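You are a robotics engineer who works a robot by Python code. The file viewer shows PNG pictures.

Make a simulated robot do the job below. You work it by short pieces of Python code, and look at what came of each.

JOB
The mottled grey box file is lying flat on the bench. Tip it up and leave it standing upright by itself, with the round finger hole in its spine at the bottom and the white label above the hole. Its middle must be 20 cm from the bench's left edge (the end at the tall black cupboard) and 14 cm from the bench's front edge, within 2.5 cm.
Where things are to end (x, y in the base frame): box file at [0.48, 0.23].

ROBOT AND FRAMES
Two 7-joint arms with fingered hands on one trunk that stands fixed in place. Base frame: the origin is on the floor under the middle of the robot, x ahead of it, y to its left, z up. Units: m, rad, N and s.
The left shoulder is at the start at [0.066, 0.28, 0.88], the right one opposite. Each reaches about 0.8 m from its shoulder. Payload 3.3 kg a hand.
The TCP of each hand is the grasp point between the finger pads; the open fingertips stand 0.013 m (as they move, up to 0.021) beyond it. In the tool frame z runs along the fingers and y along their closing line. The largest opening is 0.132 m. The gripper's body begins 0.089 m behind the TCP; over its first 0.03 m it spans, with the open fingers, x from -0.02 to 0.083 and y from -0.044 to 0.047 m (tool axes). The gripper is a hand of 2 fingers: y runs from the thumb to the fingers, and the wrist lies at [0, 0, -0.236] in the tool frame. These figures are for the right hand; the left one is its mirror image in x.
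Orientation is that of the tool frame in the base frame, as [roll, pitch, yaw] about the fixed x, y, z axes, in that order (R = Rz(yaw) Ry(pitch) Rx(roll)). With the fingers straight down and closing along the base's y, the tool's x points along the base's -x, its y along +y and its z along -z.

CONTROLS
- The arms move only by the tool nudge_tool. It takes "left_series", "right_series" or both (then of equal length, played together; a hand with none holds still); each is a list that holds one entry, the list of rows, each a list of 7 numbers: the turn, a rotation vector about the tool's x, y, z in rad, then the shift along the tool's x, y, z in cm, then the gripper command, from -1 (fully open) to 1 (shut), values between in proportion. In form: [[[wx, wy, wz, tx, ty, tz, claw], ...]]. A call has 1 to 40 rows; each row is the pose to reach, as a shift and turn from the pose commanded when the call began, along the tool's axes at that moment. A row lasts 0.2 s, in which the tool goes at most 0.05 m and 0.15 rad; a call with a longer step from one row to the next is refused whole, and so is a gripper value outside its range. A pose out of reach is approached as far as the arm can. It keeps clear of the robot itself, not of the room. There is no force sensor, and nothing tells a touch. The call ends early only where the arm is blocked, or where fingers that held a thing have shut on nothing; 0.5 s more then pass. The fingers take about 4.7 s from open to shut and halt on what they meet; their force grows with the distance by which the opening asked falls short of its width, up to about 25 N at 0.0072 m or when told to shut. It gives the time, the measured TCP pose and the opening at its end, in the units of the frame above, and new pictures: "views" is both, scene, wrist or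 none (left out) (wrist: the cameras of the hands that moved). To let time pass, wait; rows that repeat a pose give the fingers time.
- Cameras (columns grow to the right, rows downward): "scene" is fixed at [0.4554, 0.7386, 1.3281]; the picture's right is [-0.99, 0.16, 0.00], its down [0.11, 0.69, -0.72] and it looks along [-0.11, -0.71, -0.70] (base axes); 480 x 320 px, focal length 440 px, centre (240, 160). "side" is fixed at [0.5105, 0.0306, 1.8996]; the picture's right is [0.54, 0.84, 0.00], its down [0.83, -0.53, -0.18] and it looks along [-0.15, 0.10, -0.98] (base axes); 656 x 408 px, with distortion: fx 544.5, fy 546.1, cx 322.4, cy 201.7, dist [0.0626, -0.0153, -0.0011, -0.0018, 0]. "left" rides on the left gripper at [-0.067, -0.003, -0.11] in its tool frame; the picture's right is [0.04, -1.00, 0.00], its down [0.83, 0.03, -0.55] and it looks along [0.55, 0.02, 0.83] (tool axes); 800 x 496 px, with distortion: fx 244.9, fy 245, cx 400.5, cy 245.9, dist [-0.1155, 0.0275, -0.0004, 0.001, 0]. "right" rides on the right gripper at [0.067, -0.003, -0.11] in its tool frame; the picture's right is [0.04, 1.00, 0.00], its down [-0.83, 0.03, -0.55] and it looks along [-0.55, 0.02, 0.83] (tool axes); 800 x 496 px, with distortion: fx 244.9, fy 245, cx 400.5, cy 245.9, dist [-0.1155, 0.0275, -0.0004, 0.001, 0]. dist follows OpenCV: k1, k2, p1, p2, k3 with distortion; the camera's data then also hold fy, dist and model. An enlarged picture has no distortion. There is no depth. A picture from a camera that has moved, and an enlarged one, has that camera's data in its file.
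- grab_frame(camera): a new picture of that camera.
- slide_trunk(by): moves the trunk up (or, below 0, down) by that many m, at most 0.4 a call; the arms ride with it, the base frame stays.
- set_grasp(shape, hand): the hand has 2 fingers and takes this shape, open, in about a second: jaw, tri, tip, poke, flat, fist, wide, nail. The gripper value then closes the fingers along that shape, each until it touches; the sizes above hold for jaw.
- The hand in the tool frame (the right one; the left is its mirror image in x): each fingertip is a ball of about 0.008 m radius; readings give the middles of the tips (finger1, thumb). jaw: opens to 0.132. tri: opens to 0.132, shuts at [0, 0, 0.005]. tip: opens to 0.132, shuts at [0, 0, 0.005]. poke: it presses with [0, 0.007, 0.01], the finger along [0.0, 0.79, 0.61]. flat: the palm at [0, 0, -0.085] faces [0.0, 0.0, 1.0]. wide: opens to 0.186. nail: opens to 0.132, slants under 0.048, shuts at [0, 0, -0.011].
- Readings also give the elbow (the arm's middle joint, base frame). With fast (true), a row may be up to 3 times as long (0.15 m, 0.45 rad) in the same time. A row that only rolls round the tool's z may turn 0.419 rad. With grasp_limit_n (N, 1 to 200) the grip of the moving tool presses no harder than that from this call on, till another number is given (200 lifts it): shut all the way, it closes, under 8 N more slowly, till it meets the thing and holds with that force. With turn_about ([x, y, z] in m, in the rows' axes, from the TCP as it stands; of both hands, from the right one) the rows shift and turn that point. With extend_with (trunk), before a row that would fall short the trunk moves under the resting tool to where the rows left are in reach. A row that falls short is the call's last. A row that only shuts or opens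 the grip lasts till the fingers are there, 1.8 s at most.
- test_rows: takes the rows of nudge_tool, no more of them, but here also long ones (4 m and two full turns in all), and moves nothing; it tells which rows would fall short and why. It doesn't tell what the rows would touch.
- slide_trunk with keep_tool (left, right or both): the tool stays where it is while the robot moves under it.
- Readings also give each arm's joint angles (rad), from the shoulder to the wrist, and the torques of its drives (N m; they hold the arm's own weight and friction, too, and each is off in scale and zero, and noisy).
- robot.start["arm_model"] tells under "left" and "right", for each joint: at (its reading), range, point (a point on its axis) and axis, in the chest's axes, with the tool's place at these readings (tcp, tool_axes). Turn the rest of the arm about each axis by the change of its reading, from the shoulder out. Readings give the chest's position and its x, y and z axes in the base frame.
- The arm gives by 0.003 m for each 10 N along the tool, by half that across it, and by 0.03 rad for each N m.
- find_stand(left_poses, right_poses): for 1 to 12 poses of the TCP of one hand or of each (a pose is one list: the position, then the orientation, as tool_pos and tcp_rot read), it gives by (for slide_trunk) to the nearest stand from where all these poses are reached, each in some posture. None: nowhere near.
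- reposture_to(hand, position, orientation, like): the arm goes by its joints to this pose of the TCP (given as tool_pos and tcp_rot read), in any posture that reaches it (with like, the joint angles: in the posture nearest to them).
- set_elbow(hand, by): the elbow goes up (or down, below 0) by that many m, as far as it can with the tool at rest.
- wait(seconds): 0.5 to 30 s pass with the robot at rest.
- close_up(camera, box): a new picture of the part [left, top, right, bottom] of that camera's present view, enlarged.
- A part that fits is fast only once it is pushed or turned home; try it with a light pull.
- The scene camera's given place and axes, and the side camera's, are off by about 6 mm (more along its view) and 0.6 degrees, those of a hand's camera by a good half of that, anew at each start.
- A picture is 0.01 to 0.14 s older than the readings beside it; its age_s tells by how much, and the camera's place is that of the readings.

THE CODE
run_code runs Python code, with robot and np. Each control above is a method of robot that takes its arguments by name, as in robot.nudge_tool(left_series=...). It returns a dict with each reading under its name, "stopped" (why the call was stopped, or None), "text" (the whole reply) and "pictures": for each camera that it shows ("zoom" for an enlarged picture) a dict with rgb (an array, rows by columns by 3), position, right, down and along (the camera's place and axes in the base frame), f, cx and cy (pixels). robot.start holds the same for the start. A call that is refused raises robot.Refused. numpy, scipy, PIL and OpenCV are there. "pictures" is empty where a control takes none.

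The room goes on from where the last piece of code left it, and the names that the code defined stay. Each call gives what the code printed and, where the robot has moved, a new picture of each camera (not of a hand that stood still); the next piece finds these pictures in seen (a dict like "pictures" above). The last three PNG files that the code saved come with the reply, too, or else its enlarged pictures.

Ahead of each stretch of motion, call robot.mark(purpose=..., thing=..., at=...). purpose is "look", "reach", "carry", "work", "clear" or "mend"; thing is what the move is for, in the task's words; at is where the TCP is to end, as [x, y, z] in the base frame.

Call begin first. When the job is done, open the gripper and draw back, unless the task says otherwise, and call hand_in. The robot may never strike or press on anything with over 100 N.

Request:
begin()

```text
The code runs in /workdir/runs/start0.
time_s: 0.0
left_tool_pos: [0.2177, 0.2698, 0.865]
left_tcp_rot: [-3.14, -0.001, 3.141]
left_finger_gap: 0.1317
left_shape: jaw
left_fingertips: [[0.0002, 0.0745, 0.0045], [0.0004, -0.0748, 0.0051]]
left_joint angles: [0.398, 2.494, 0.881, 2.344, -1.047, 1.281, -1.581]
left_joint torques: [1.77, 3.4, 1.63, -4.39, -0.01, 0.01, -0.03]
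left_elbow: [0.0426, 0.4385, 1.1245]
right_tool_pos: [0.2812, 0.0428, 0.9124]
right_tcp_rot: [-3.14, -0.002, 3.142]
right_finger_gap: 0.1317
right_shape: jaw
right_fingertips: [[-0.0007, 0.0741, 0.0048], [0.0007, -0.0736, 0.0041]]
right_joint angles: [2.915, -0.353, -2.302, 1.004, 1.466, 1.689, -2.36]
right_joint torques: [10.14, 9.36, 1.1, -5.85, 0.01, -0.02, -0.08]
right_elbow: [0.1964, -0.1591, 1.1114]
trunk travel left (down, up): [-0.165, 0.596]
chest position: [0.0497, 0.0011, 0.8834]
chest axes: [[0.9741, -0.0004, -0.226], [0.0, 1.0, -0.0017], [0.226, 0.0016, 0.9741]]
at 0 s; pictures: scene, right, left, side
```

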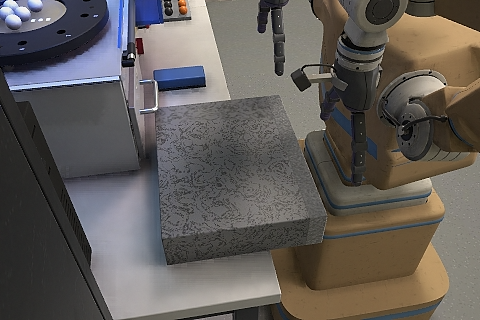

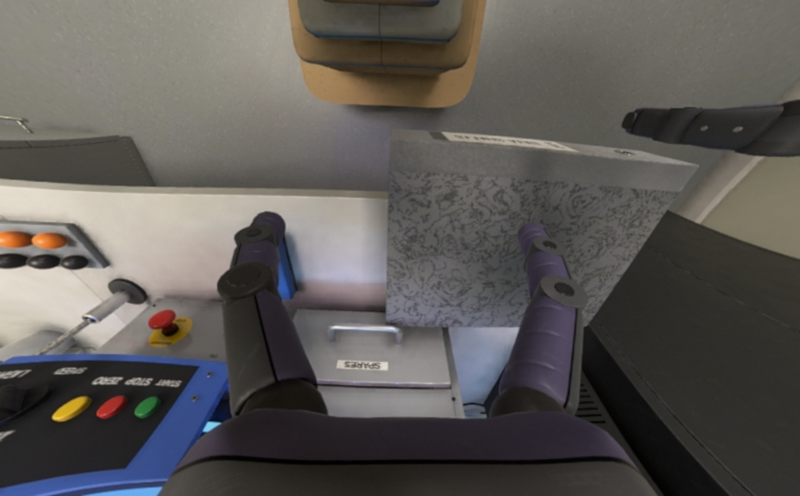

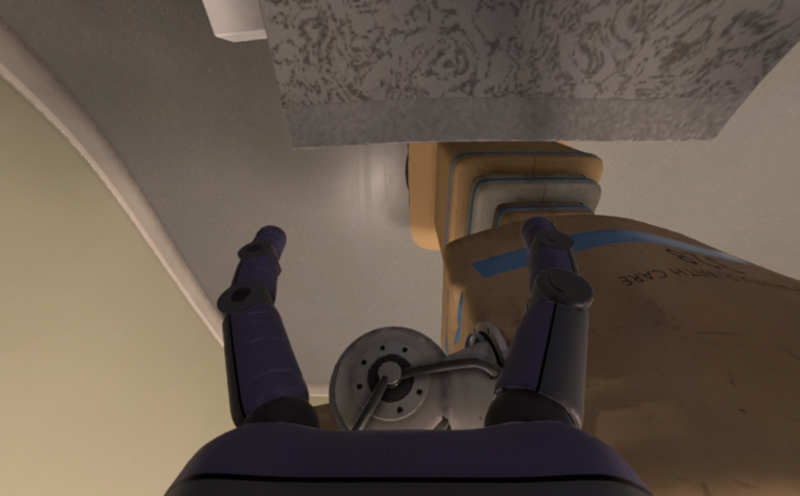

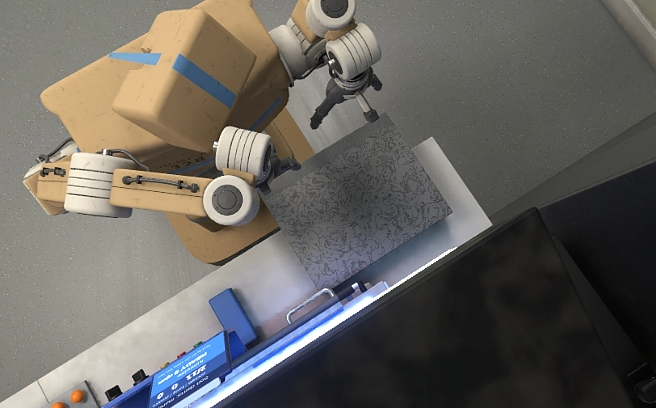

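```python
import numpy as np, cv2
from PIL import Image
print(robot.start.keys())
for k,v in robot.start.items():
    if k not in ('pictures','text'): print(k,v)
P0=robot.start['pictures']
for k,p in P0.items():
    print(k,{a:b for a,b in p.items() if a!='rgb'})
z1=robot.close_up(camera='scene',box=[120,70,360,320])
z2=robot.close_up(camera='side',box=[240,80,520,320])
z3=robot.close_up(camera='right',box=[370,100,720,340])
for z in (z1,z2,z3):
    print({a:b for a,b in z['pictures']['zoom'].items() if a!='rgb'}, z['pictures']['zoom']['rgb'].shape)
```

```text
dict_keys(['stopped', 'text', 'time_s', 'left_tool_pos', 'left_tcp_rot', 'left_finger_gap', 'left_shape', 'left_fingertips', 'left_joint angles', 'left_joint torques', 'left_elbow', 'right_tool_pos', 'right_tcp_rot', 'right_finger_gap', 'right_shape', 'right_fingertips', 'right_joint angles', 'right_joint torques', 'right_elbow', 'trunk travel left (down, up)', 'chest position', 'chest axes', 'pictures', 'arm_model'])
stopped None
time_s 0.0
left_tool_pos [0.2177, 0.2698, 0.865]
left_tcp_rot [-3.14, -0.001, 3.141]
left_finger_gap 0.1317
left_shape jaw
left_fingertips [[0.0002, 0.0745, 0.0045], [0.0004, -0.0748, 0.0051]]
left_joint angles [0.398, 2.494, 0.881, 2.344, -1.047, 1.281, -1.581]
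left_joint torques [1.77, 3.4, 1.63, -4.39, -0.01, 0.01, -0.03]
left_elbow [0.0426, 0.4385, 1.1245]
right_tool_pos [0.2812, 0.0428, 0.9124]
right_tcp_rot [-3.14, -0.002, 3.142]
right_finger_gap 0.1317
right_shape jaw
right_fingertips [[-0.0007, 0.0741, 0.0048], [0.0007, -0.0736, 0.0041]]
right_joint angles [2.915, -0.353, -2.302, 1.004, 1.466, 1.689, -2.36]
right_joint torques [10.14, 9.36, 1.1, -5.85, 0.01, -0.02, -0.08]
right_elbow [0.1964, -0.1591, 1.1114]
trunk travel left (down, up) [-0.165, 0.596]
chest position [0.0497, 0.0011, 0.8834]
chest axes [[0.9741, -0.0004, -0.226], [0.0, 1.0, -0.0017], [0.226, 0.0016, 0.9741]]
arm_model {'left': {'at': [0.39776, 2.49373, 0.88104, 2.34345, -1.04755, 1.28125, -1.58074], 'range': [[-1.15192, 2.96706], [-0.40143, 2.56563], [-2.56563, 2.56563], [0.03491, 2.51327], [-1.46608, 1.46608], [-2.00713, 2.00713], [-3.00197, 3.00197]], 'point': [[0.0171, 0.2127, 0.0008], [0.0171, 0.2787, 0.0009], [-0.0101, 0.3313, 0.0652], [-0.0621, 0.4366, 0.2342], [0.0399, 0.2661, 0.2566], [0.1106, 0.2667, 0.2524], [0.1231, 0.2668, 0.1989]], 'axis': [[0.0004, -1.0, -0.0016], [0.9208, -0.0003, 0.3901], [0.3113, -0.6021, -0.7352], [0.8599, 0.5078, -0.0518], [-0.0595, -0.001, -0.9982], [-0.0095, 1.0, -0.0005], [-0.228, -0.0017, 0.9737]], 'slides': [False, False, False, False, False, False, False], 'tcp': [0.1645, 0.2671, 0.0223], 'tool_axes': [[-0.9737, 0.0006, -0.228], [0.0002, 1.0, 0.0018], [0.228, 0.0017, -0.9737]]}, 'right': {'at': [2.91505, -0.35186, -2.30279, 1.00269, 1.46677, 1.69, -2.35951], 'range': [[-1.15192, 2.96706], [-0.40143, 2.56563], [-2.56563, 2.56563], [0.03491, 2.51327], [-1.46608, 1.46608], [-2.00713, 2.00713], [-3.00197, 3.00197]], 'point': [[0.0172, -0.2156, 0.0001], [0.0173, -0.2817, 0.0], [0.0354, -0.2517, 0.08], [0.0947, -0.162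, 0.2555], [0.212, -0.0112, 0.3147], [0.1618, 0.0387, 0.3117], [0.1743, 0.0388, 0.2582]], 'axis': [[0.0004, -1.0, -0.0016], [0.9751, 0.0007, -0.2217], [0.208, 0.3432, 0.9159], [-0.7767, 0.6272, -0.0587], [-0.1446, -0.0868, 0.9857], [-0.6905, -0.7047, -0.1633], [0.2278, 0.0025, -0.9737]], 'slides': [False, False, False, False, False, False, False], 'tcp': [0.2157, 0.0393, 0.0816], 'tool_axes': [[-0.9737, 0.0001, -0.2278], [-0.0005, 1.0, 0.0024], [0.2278, 0.0025, -0.9737]]}}
scene {'position': array([0.4554, 0.7386, 1.3281]), 'right': array([-0.9872,  0.1594,  0.    ]), 'down': array([ 0.1111,  0.6882, -0.717 ]), 'along': array([-0.1143, -0.7078, -0.6971]), 'f': 439.6, 'cx': 240.0, 'cy': 160.0, 'age_s': 0.089}
right {'position': array([0.2143, 0.0396, 1.0224]), 'right': array([-4.150e-02,  9.992e-01, -9.000e-04]), 'down': array([0.8337, 0.0351, 0.5511]), 'along': array([ 0.5507,  0.0222, -0.8344]), 'f': 244.9, 'cx': 400.5, 'cy': 245.9, 'fy': 245.0, 'dist': array([-0.1155,  0.0275, -0.0004,  0.001 ,  0.    ]), 'model': 'radial', 'age_s': 0.045}
left {'position': array([0.2847, 0.2673, 0.9773]), 'right': array([-0.0415, -0.9991,  0.002 ]), 'down': array([-0.8317,  0.0356,  0.554 ]), 'along': array([-0.5536,  0.0213, -0.8325]), 'f': 244.9, 'cx': 400.5, 'cy': 245.9, 'fy': 245.0, 'dist': array([-0.1155,  0.0275, -0.0004,  0.001 ,  0.    ]), 'model': 'radial', 'age_s': 0.017}
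side {'position': array([0.5105, 0.0306, 1.8996]), 'right': array([0.5353, 0.8447, 0.    ]), 'down': array([ 0.8311, -0.5267, -0.1785]), 'along': array([-0.1508,  0.0956, -0.9839]), 'f': 544.5, 'cx': 322.4, 'cy': 201.7, 'fy': 546.1, 'dist': array([ 0.0626, -0.0153, -0.0011, -0.0018,  0.    ]), 'model': 'radial', 'age_s': 0.075}
{'position': array([0.4554, 0.7386, 1.3281]), 'right': array([-0.9872,  0.1594,  0.    ]), 'down': array([ 0.1111,  0.6882, -0.717 ]), 'along': array([-0.1143, -0.7078, -0.6971]), 'f': 562.7, 'cx': 240.0, 'cy': 115.2, 'age_s': 0.089} (320, 480, 3)
{'position': array([0.5105, 0.0306, 1.8996]), 'right': array([0.5353, 0.8447, 0.    ]), 'down': array([ 0.8311, -0.5267, -0.1785]), 'along': array([-0.1508,  0.0956, -0.9839]), 'f': 939.5, 'cx': 229.3, 'cy': 208.4, 'age_s': 0.075} (412, 656, 3)
{'position': array([0.2143, 0.0396, 1.0224]), 'right': array([-4.150e-02,  9.992e-01, -9.000e-04]), 'down': array([0.8337, 0.0351, 0.5511]), 'along': array([ 0.5507,  0.0222, -0.8344]), 'f': 451.8, 'cx': 95.7, 'cy': 302.1, 'age_s': 0.045} (499, 800, 3)
at 0 s; pictures: 002_zoom.png, 003_zoom.png, 004_zoom.png
```

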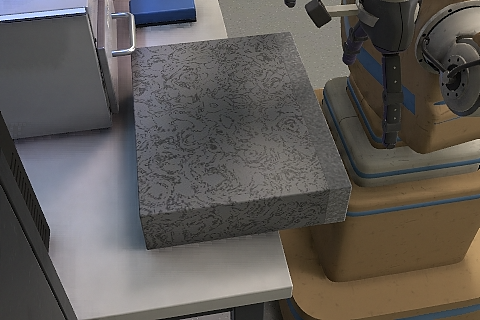

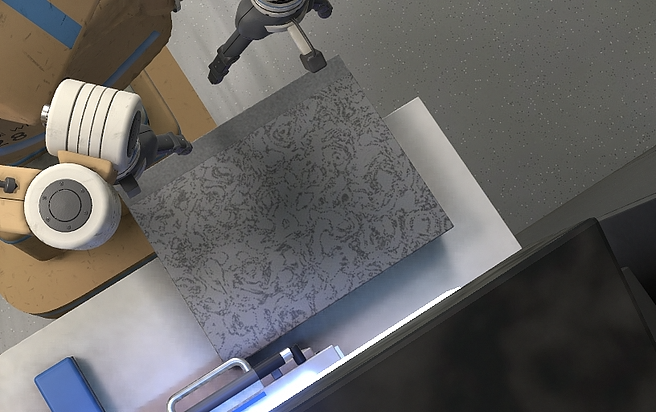

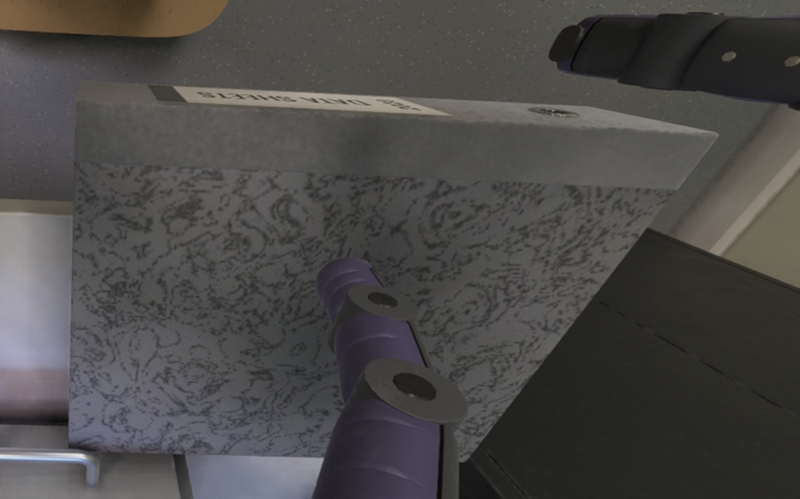

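```python
def ray(p,u,v):
    if 'dist' in p:
        K=np.array([[p['f'],0,p['cx']],[0,p.get('fy',p['f']),p['cy']],[0,0,1]])
        x,y=cv2.undistortPointsIter(np.array([[[u,v]]],float),K,np.array(p['dist'],float),None,None,(3,100,1e-9))[0,0]
    else:
        x,y=(u-p['cx'])/p['f'],(v-p['cy'])/p['f']
    d=p['along']+x*p['right']+y*p['down']
    return np.array(p['position']),d/np.linalg.norm(d)
def onz(p,u,v,z):
    o,d=ray(p,u,v); return o+d*(z-o[2])/d[2]
def tri(*obs):
    A=np.zeros((3,3));b=np.zeros(3);rs=[]
    for p,u,v in obs:
        o,d=ray(p,u,v);M=np.eye(3)-np.outer(d,d);A+=M;b+=M@o;rs.append((o,M))
    X=np.linalg.solve(A,b)
    return X,[round(float(np.linalg.norm(M@(X-o))),4) for o,M in rs]
def proj(p,X):
    d=np.array(X)-p['position']; x,y,z=d@p['right'],d@p['down'],d@p['along']
    x,y=x/z,y/z
    if 'dist' in p:
        k1,k2,p1,p2,k3=p['dist'];r=x*x+y*y;k=1+k1*r+k2*r*r+k3*r**3
        x,y=x*k+2*p1*x*y+p2*(r+2*x*x),y*k+p1*(r+2*y*y)+2*p2*x*y
    return np.array([p['cx']+p['f']*x,p['cy']+p.get('fy',p['f'])*y])
np.set_printoptions(precision=4,suppress=True)
def big(p,name,s=2,box=None):
    im=Image.fromarray(p['rgb'])
    if box: im=im.crop(box)
    im.resize((int(im.width*s),int(im.height*s)),Image.LANCZOS).save(name)
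Z1,Z2,Z3=[z['pictures']['zoom'] for z in (z1,z2,z3)]
big(P0['scene'],'a.png',3);big(Z1,'b.png',3);big(Z2,'c.png',2)
```

```text
at 0 s; pictures: a.png, b.png, c.png
```

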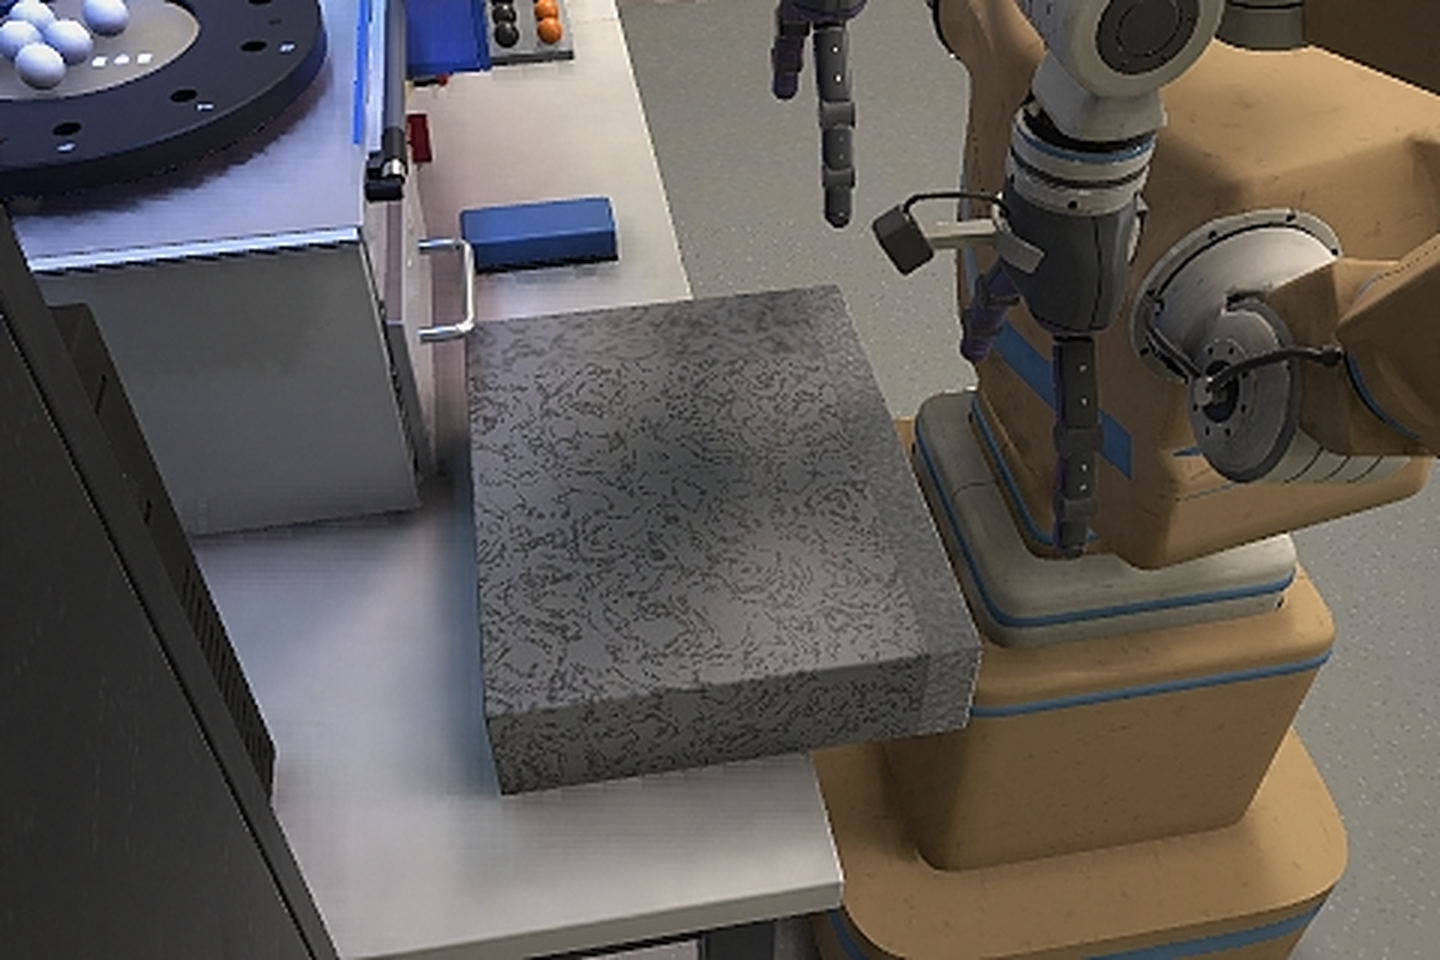

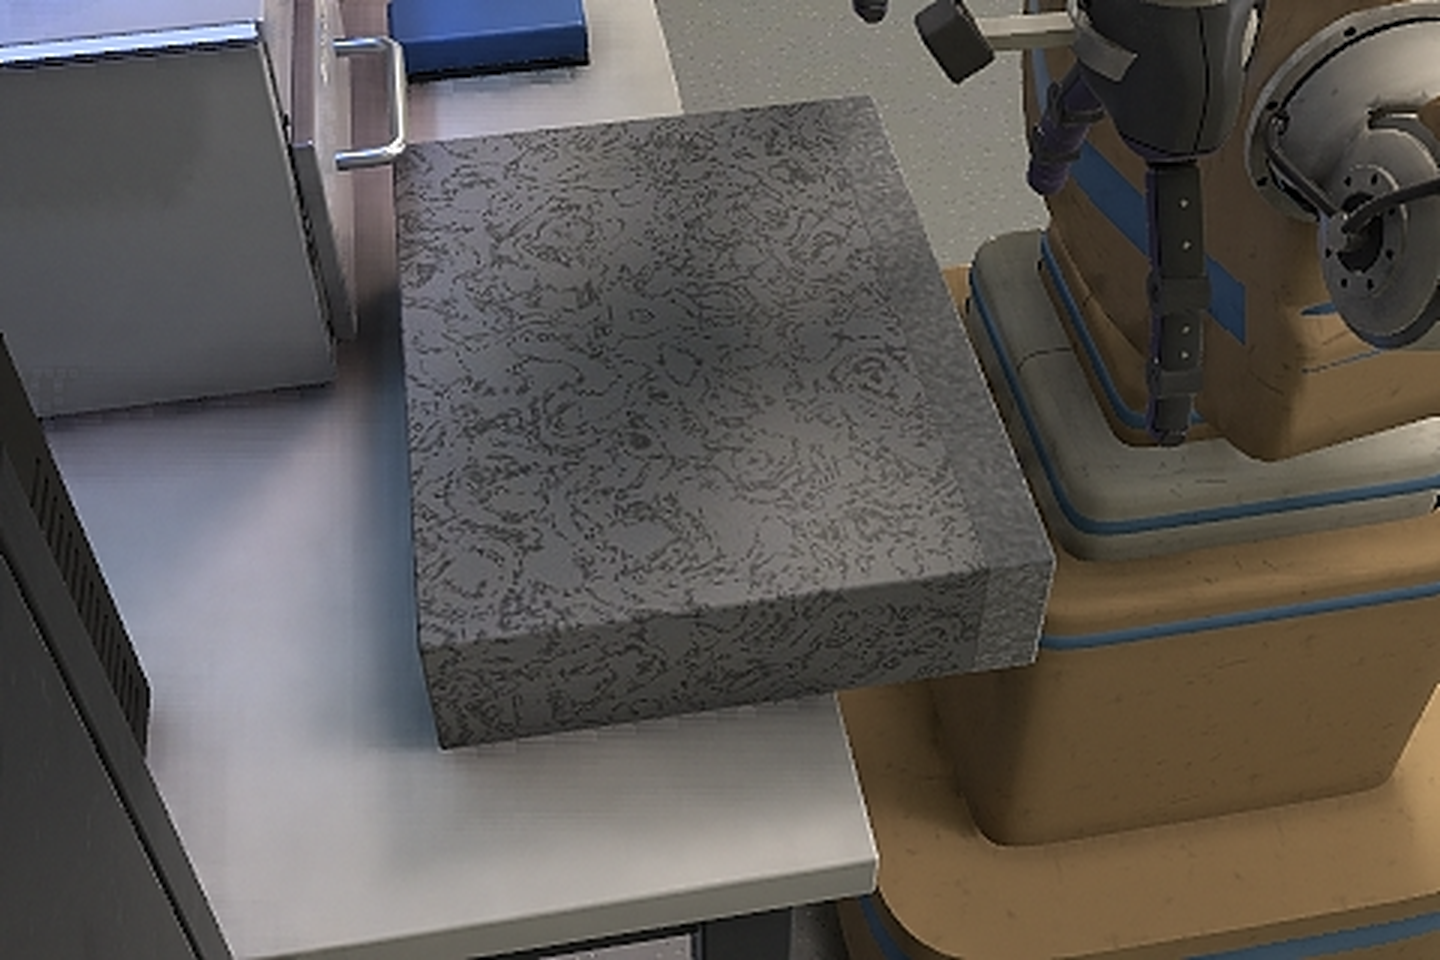

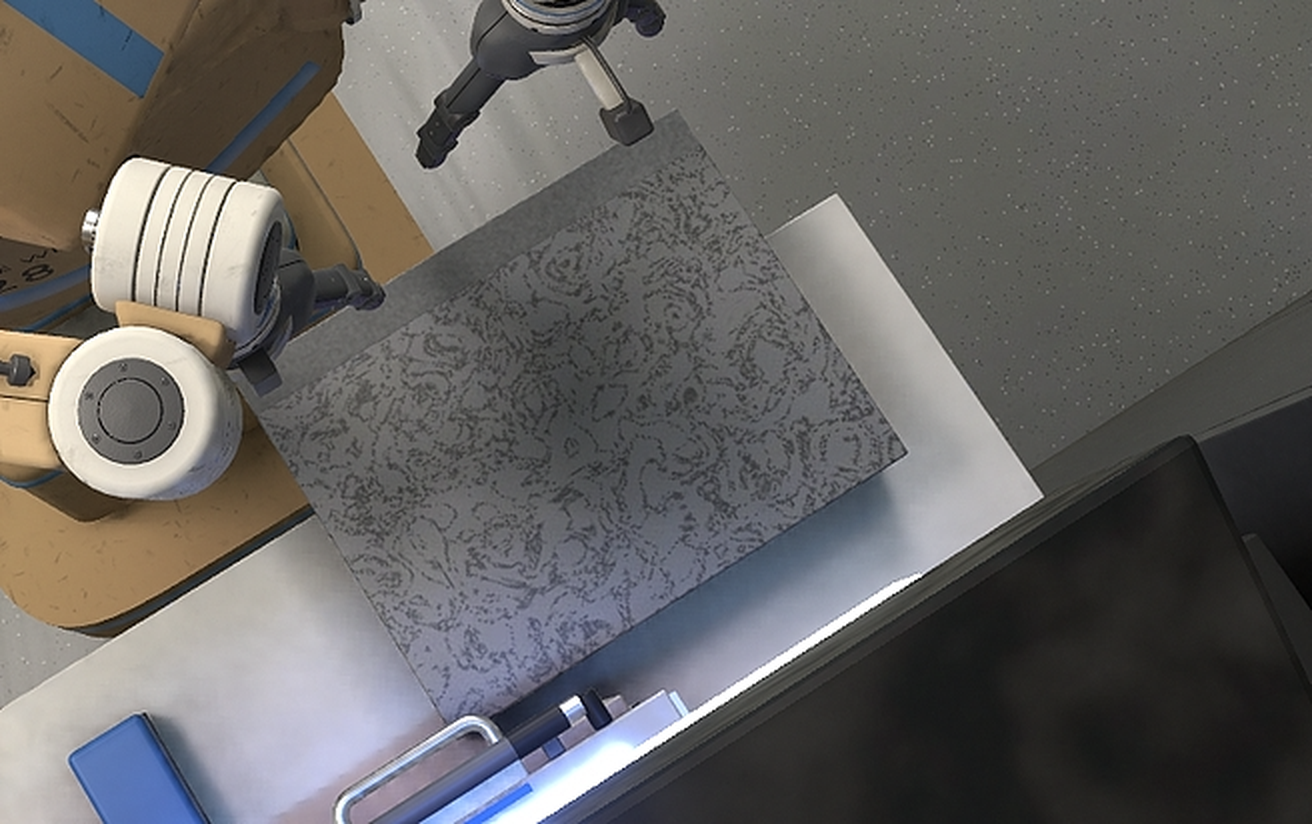

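```python
S=P0['scene'];L=P0['left'];R=P0['right'];D=P0['side']
def s3(u,v): return (Z1,u/3,v/3)
def d2(u,v): return (Z2,u/2,v/2)
A=tri(s3(1053,560),d2(677,109),(Z3,718,132),(L,292,147));print('spine-left top',A)
B=tri(s3(873,96),(Z3,77,99),(L,716,138));print('spine-right top',B)
C=tri(s3(421,649),d2(907,453));print('back-left top',C)
E=tri(s3(394,146),(Z3,68,447));print('back-right top',E)
F=tri(s3(877,856),d2(836,194),(L,216,37));print('bench corner',F)
print(tri(s3(877,856),d2(836,194)))
for z in (0.74,0.75,0.76,0.77):
    print(z,onz(*s3(441,748),z),onz(*s3(1034,662),z),onz(*s3(877,856),z),onz(*s3(333,381),z),onz(Z3,79,82,z))
print('handle',tri(s3(398,155),d2(478,722),(R,398,329)))
print('handle2',tri(s3(392,45),d2(342,800),(R,331,326)))
print('machine top corner',tri((S,357/3,228/3),d2(668,692)))
big(L,'a.png',2);big(R,'b.png',2);big(D,'c.png',2)
```

```text
spine-left top (array([0.2541, 0.3466, 0.7974]), [0.005, 0.0075, 0.0049, 0.0005])
spine-right top (array([0.254 , 0.0309, 0.7988]), [0.0055, 0.0033, 0.0023])
back-left top (array([0.5046, 0.3495, 0.8034]), [0.0019, 0.0019])
back-right top (array([0.5079, 0.0276, 0.7923]), [0.0046, 0.0046])
bench corner (array([0.3392, 0.4235, 0.7298]), [0.004, 0.0051, 0.0043])
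(array([0.3417, 0.4256, 0.7384]), [0.0023, 0.0023])
0.74 [0.5064 0.3523 0.74  ] [0.2594 0.3502 0.74  ] [0.3444 0.4266 0.74  ] [0.5498 0.1358 0.74  ] [0.2517 0.0314 0.74  ]
0.75 [0.5056 0.3589 0.75  ] [0.2627 0.3568 0.75  ] [0.3463 0.4319 0.75  ] [0.5482 0.1461 0.75  ] [0.2504 0.0317 0.75  ]
0.76 [0.5047 0.3655 0.76  ] [0.2661 0.3634 0.76  ] [0.3482 0.4372 0.76  ] [0.5466 0.1563 0.76  ] [0.2491 0.032  0.76  ]
0.77 [0.5038 0.3721 0.77  ] [0.2694 0.37   0.77  ] [0.35   0.4425 0.77  ] [0.545  0.1666 0.77  ] [0.2477 0.0323 0.77  ]
handle (array([0.5026, 0.0487, 0.804 ]), [0.0055, 0.0039, 0.0029])
handle2 (array([ 0.4998, -0.043 ,  0.8073]), [0.0088, 0.0069, 0.0054])
machine top corner (array([0.5437, 0.1374, 0.947 ]), [0.0044, 0.0044])
at 0 s; pictures: a.png, b.png, c.png
```

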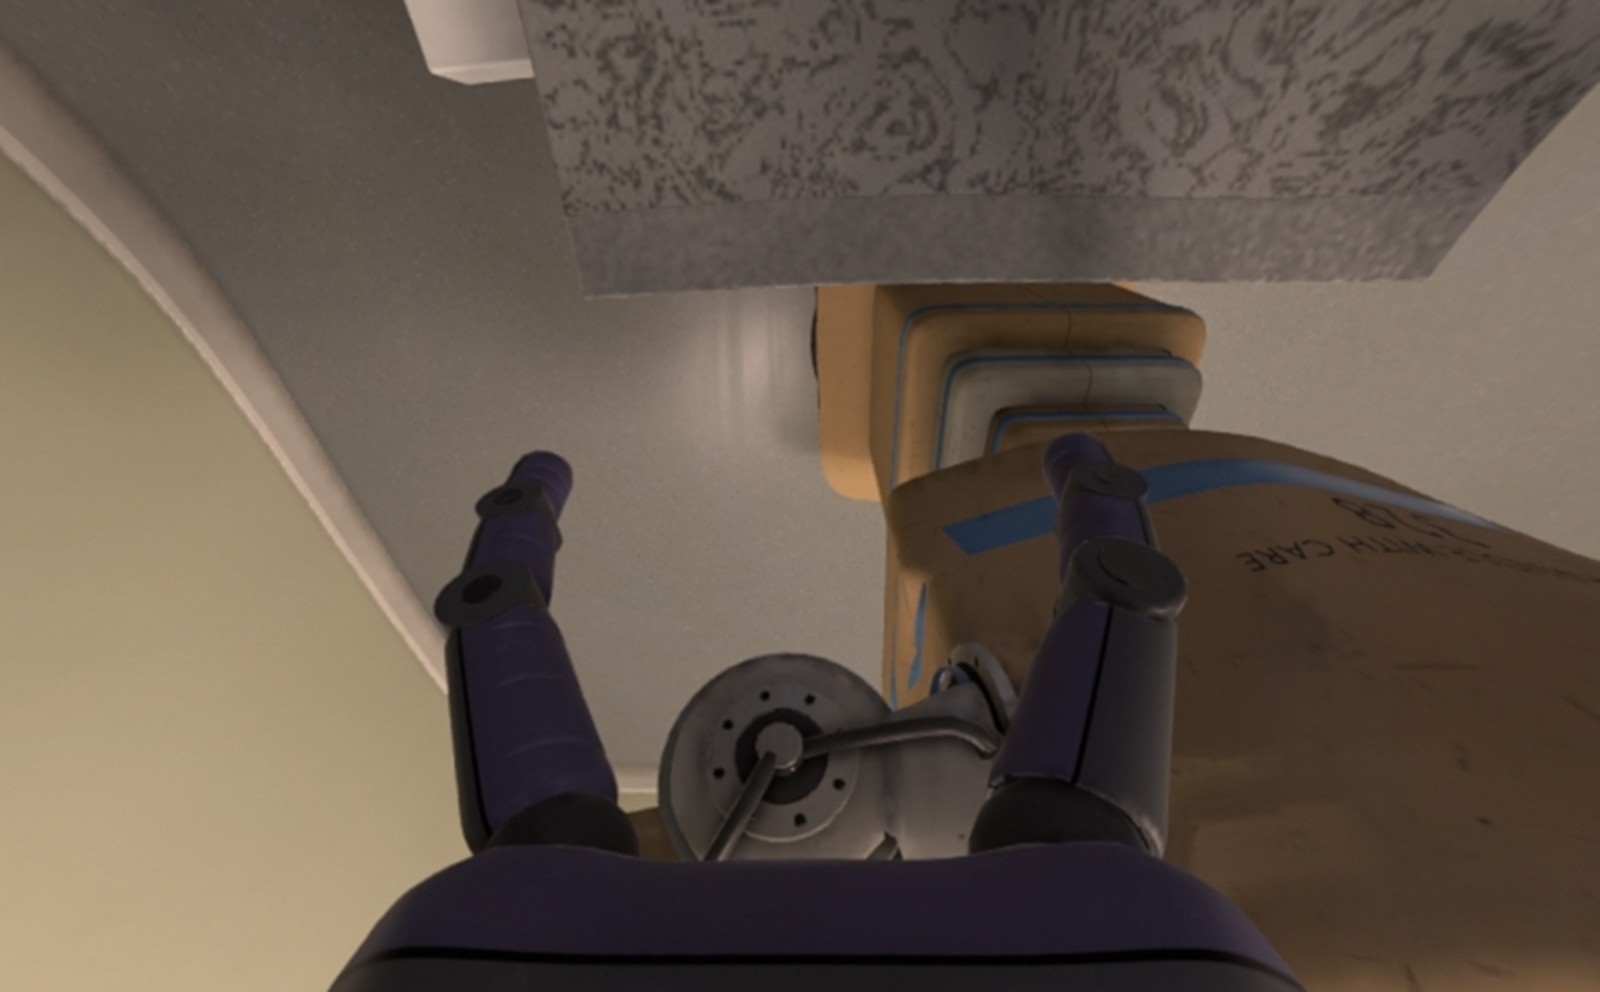

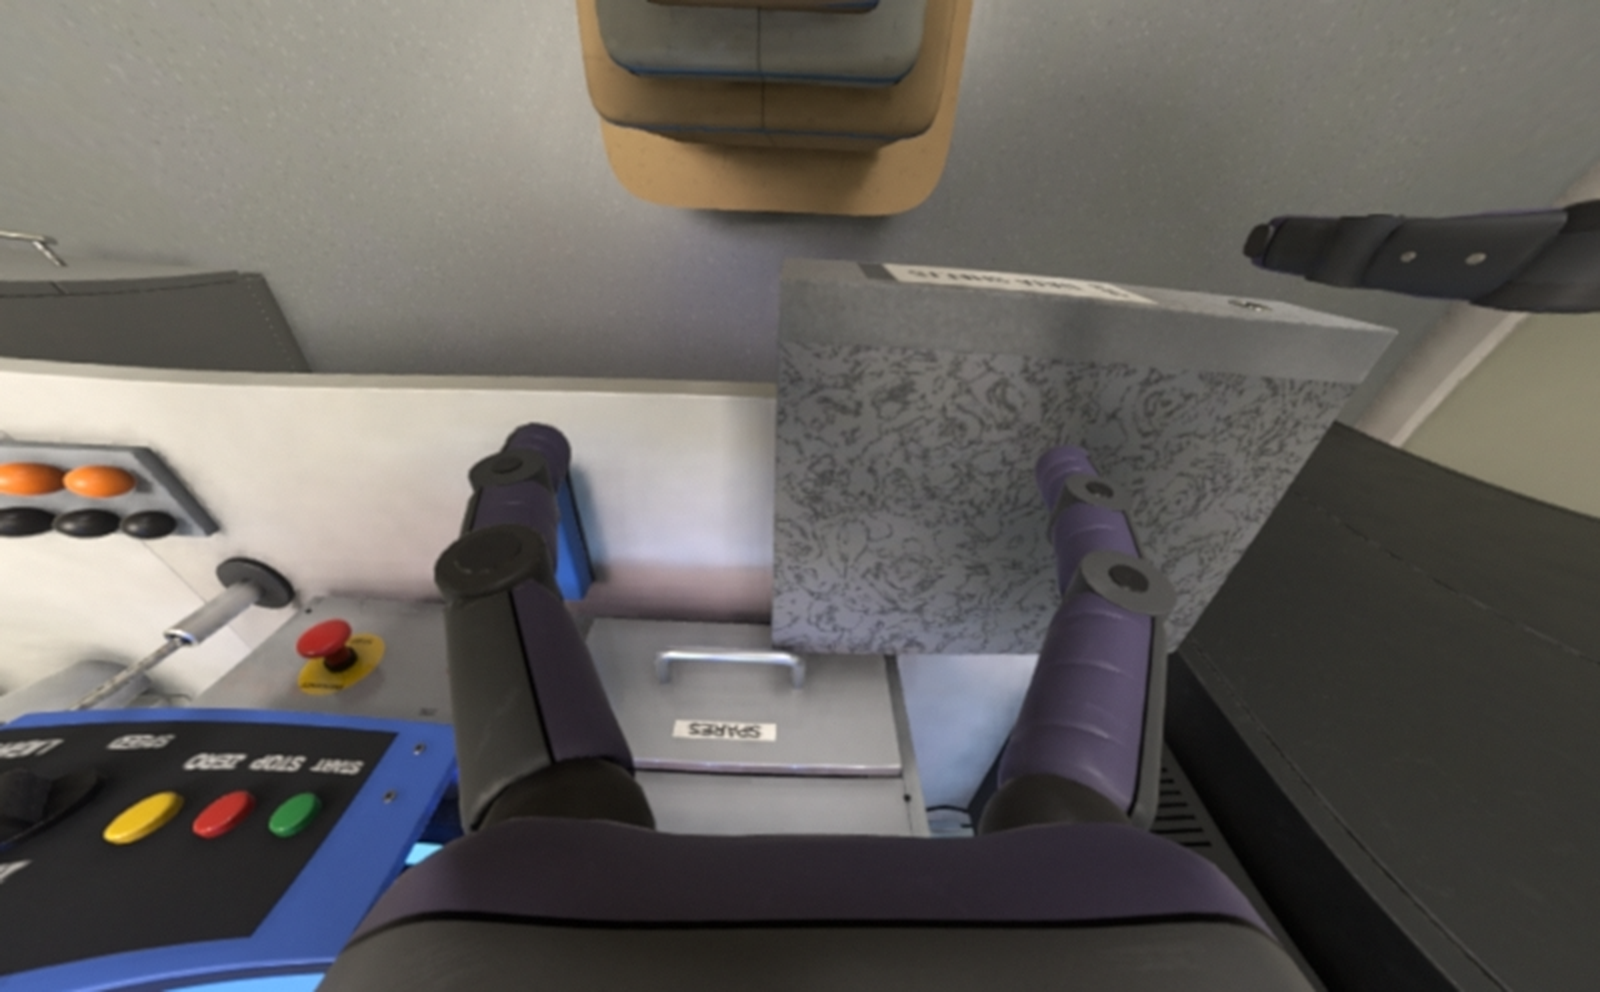

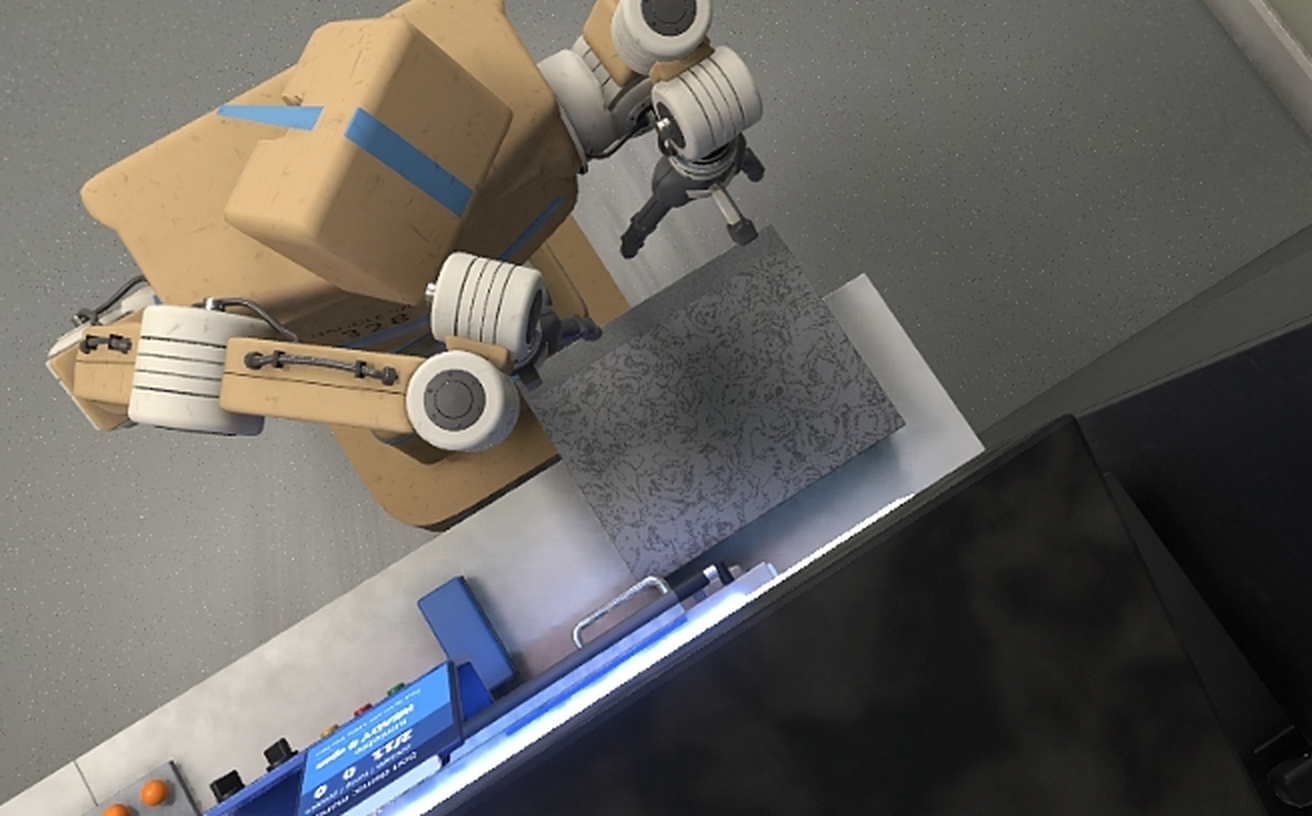

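```python
Z4=robot.close_up(camera='right',box=[420,180,800,496])['pictures']['zoom']
Z5=robot.close_up(camera='scene',box=[0,0,240,160])['pictures']['zoom']
Z6=robot.close_up(camera='side',box=[340,160,656,408])['pictures']['zoom']
def gam(p,name,s=2,g=0.55):
    im=(255*(p['rgb']/255.)**g).astype(np.uint8)
    Image.fromarray(im).resize((im.shape[1]*s,im.shape[0]*s),Image.LANCZOS).save(name)
gam(Z4,'a.png');gam(Z5,'b.png',3);gam(Z6,'c.png')
```

```text
at 0 s; pictures: a.png, b.png, c.png
```

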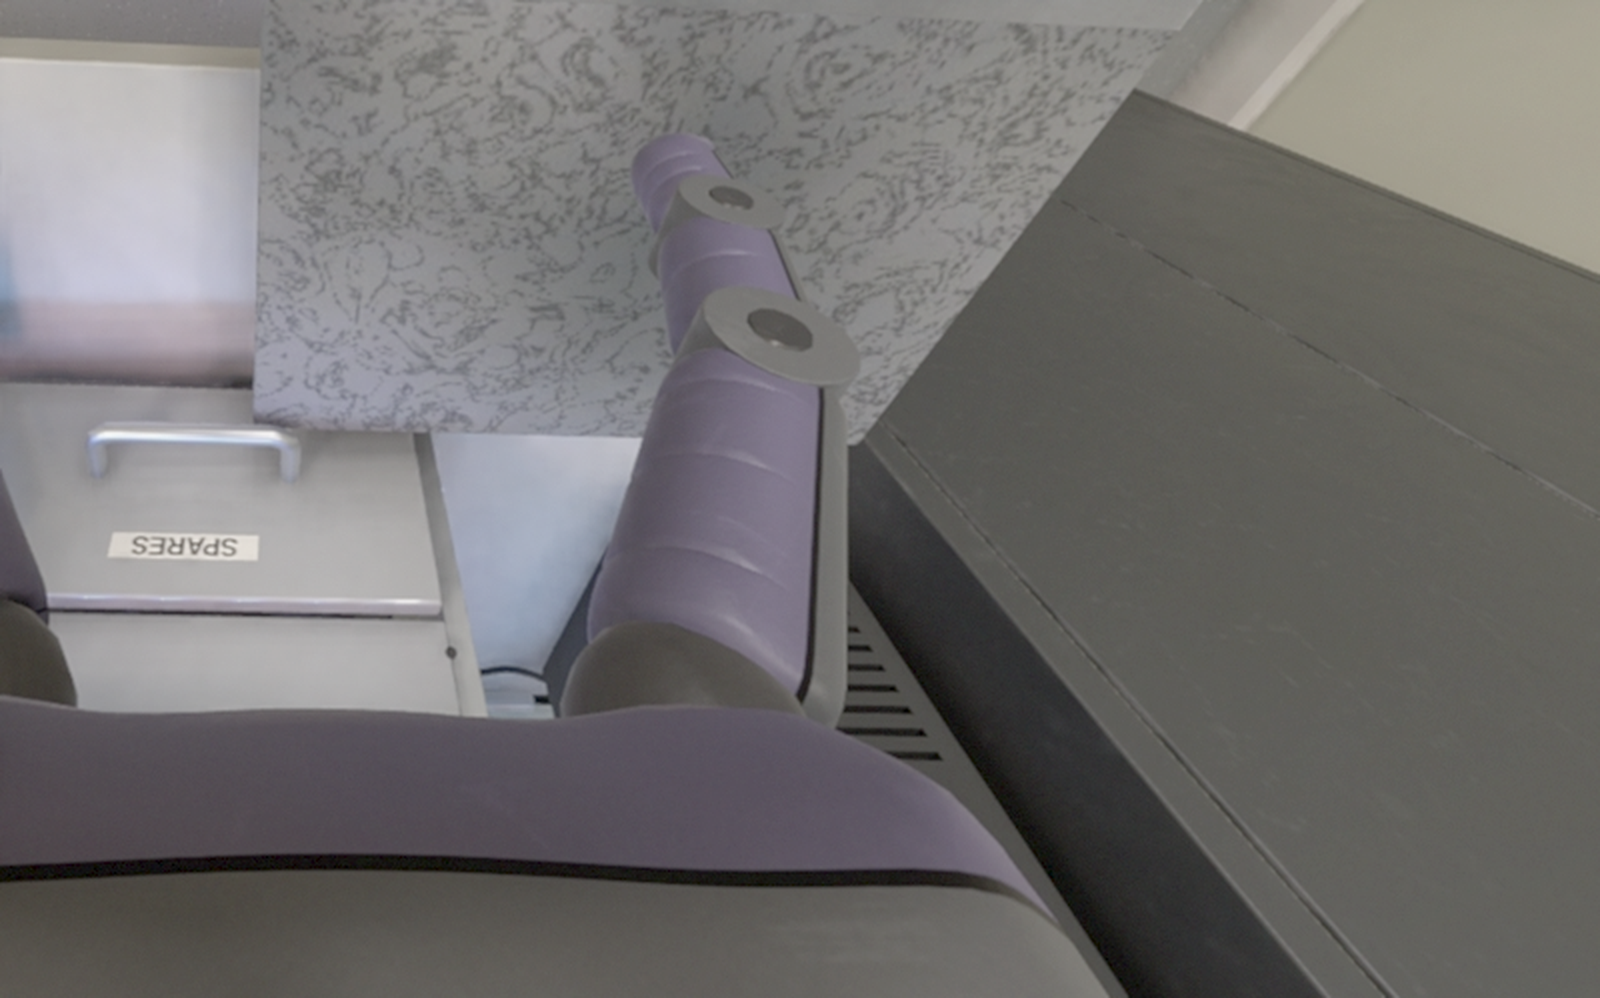

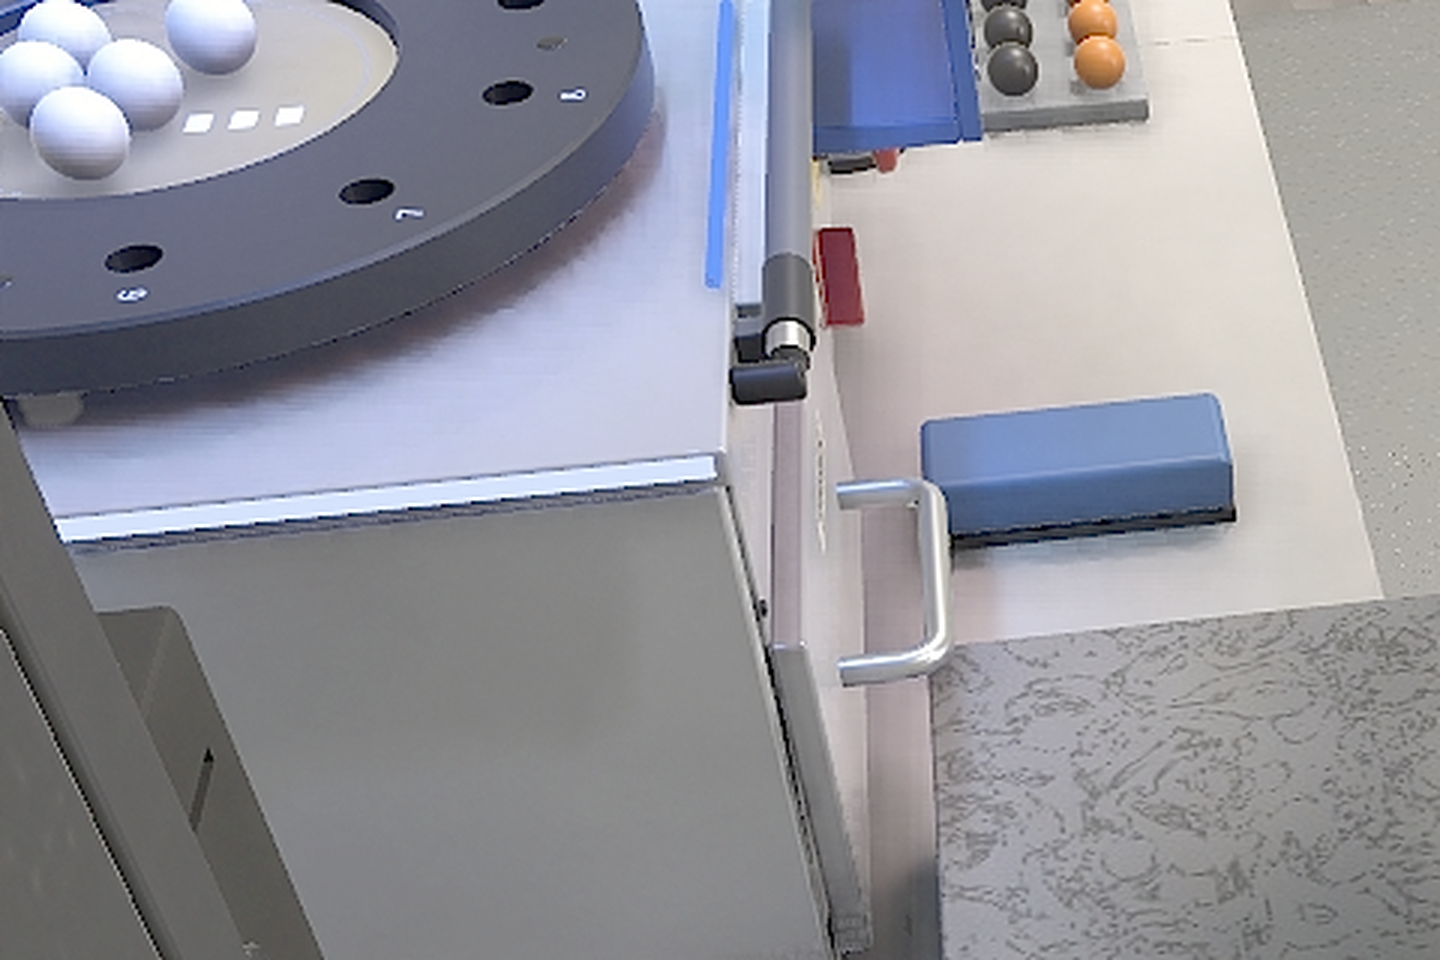

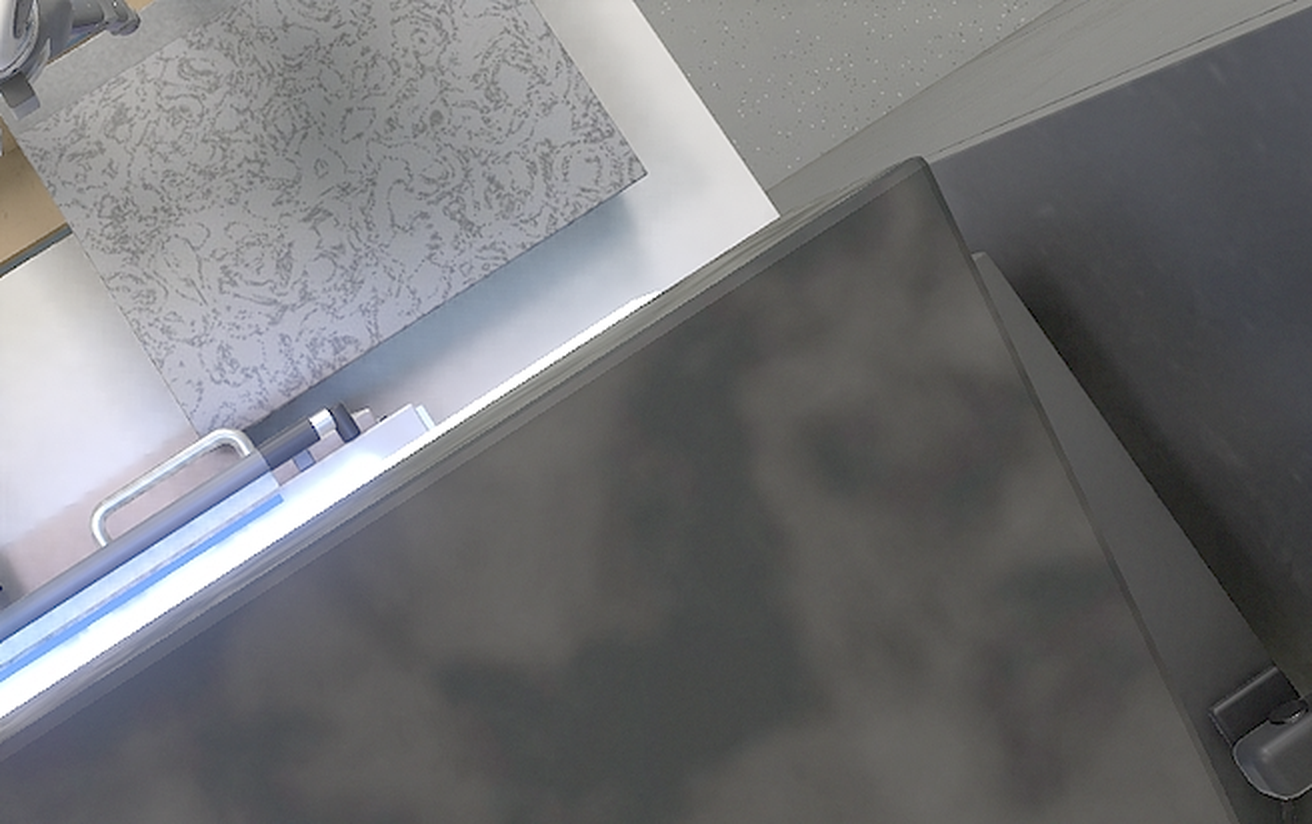

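```python
def ony(p,u,v,y):
    o,d=ray(p,u,v); return o+d*(y-o[1])/d[1]
def onx(p,u,v,x):
    o,d=ray(p,u,v); return o+d*(x-o[0])/d[0]
print('roof corner',[ony(Z6,920/2,157/2,y) for y in (0.14,0.2,0.3,0.43)])
print('light end',[ony(Z6,655/2,293/2,y) for y in (0.1,0.14,0.2)])
print('vent case bottom',onz(S,274/3,755/3,0.735),onz(S,272/3,805/3,0.735))
x=onz(S,274/3,755/3,0.735)[0]
print('vent top',onx(Z5,178/3,607/3,x))
print('cupboard',[ony(S,0,68,y) for y in (0.44,0.46,0.5)],[ony(S,112,320,y) for y in (0.44,0.46,0.5)])
print('cupboard r',[ony(Z4,1320/2,995/2,y) for y in (0.44,0.46,0.5)])
print('bar end',tri((Z5,790/3,335/3),(Z6,322/2,422/2)))
print('handle',tri((Z5,935/3,655/3),(Z6,232/2,434/2)),tri((Z5,928/3,490/3),(Z6,96/2,522/2)))
print('eraser',tri((Z5,1228/3,455/3),d2(143,714)))
print('panel corner',tri((Z5,982/3,140/3),(D,440/2,660/2),(R,458/2,726/2)))
```

```text
roof corner [array([0.5276, 0.14  , 1.6419]), array([0.537 , 0.2   , 1.5005]), array([0.5526, 0.3   , 1.2649]), array([0.5729, 0.43  , 0.9586])]
light end [array([0.5239, 0.1   , 1.6292]), array([0.5317, 0.14  , 1.4733]), array([0.5433, 0.2   , 1.2395])]
vent case bottom [0.6254 0.3055 0.735 ] [0.624  0.3365 0.735 ]
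vent top [0.6254 0.3045 1.0302]
cupboard [array([0.5831, 0.44  , 1.1541]), array([0.5745, 0.46  , 1.1658]), array([0.5574, 0.5   , 1.1891])] [array([0.582 , 0.44  , 0.7602]), array([0.5735, 0.46  , 0.7982]), array([0.5566, 0.5   , 0.8743])]
cupboard r [array([0.5886, 0.44  , 0.9712]), array([0.6073, 0.46  , 0.9686]), array([0.6447, 0.5   , 0.9635])]
bar end (array([0.5244, 0.0917, 0.9535]), [0.004, 0.004])
handle (array([0.5034, 0.0521, 0.8128]), [0.004, 0.004]) (array([ 0.5036, -0.0422,  0.8122]), [0.0039, 0.0039])
eraser (array([ 0.3938, -0.1141,  0.7687]), [0.0054, 0.0054])
panel corner (array([ 0.467 , -0.1468,  0.8863]), [0.0095, 0.0135, 0.0059])
at 0 s; pictures: none, as the robot has not moved
```

```python
from scipy.spatial.transform import Rotation as Ro, Slerp
def Rzy(z,y):
    z=np.array(z,float);z/=np.linalg.norm(z);y=np.array(y,float);y-=z*(y@z);y/=np.linalg.norm(y)
    return np.column_stack([np.cross(y,z),y,z])
def pose(p,Rm): return [float(v) for v in p]+[float(v) for v in Ro.from_matrix(Rm).as_euler('xyz')]
def Rx(t): return Ro.from_rotvec([t,0,0]).as_matrix()
import warnings; warnings.filterwarnings('ignore')
for a in (0,10,20,30,45):
  for s in (1,-1):
    ar=np.radians(a);Rg=Rzy([np.cos(ar),-np.sin(ar),0],[0,0,s])
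    g=np.array([0.315,0.19,0.768])
    ps=[pose(g-Rg[:,2]*0.09/np.cos(ar),Rg),pose(g,Rg),pose([0.31,0.22,0.885],Rx(-np.pi/4)@Rg),pose([0.416,0.23,0.895],Rx(-np.pi/2)@Rg)]
    try:
        r=robot.find_stand(left_poses=ps); print(a,s,r['text'][:300])
    except Exception as e: print(a,s,'ERR',e)
```

```text
0 1 by: 0.3
0 -1 by: 0.3
10 1 by: 0.2
10 -1 by: 0.2
20 1 by: 0.2
20 -1 by: 0.2
30 1 by: 0.2
30 -1 by: 0.2
45 1 by: 0.1
45 -1 by: 0.1
at 0 s; pictures: scene, side
```

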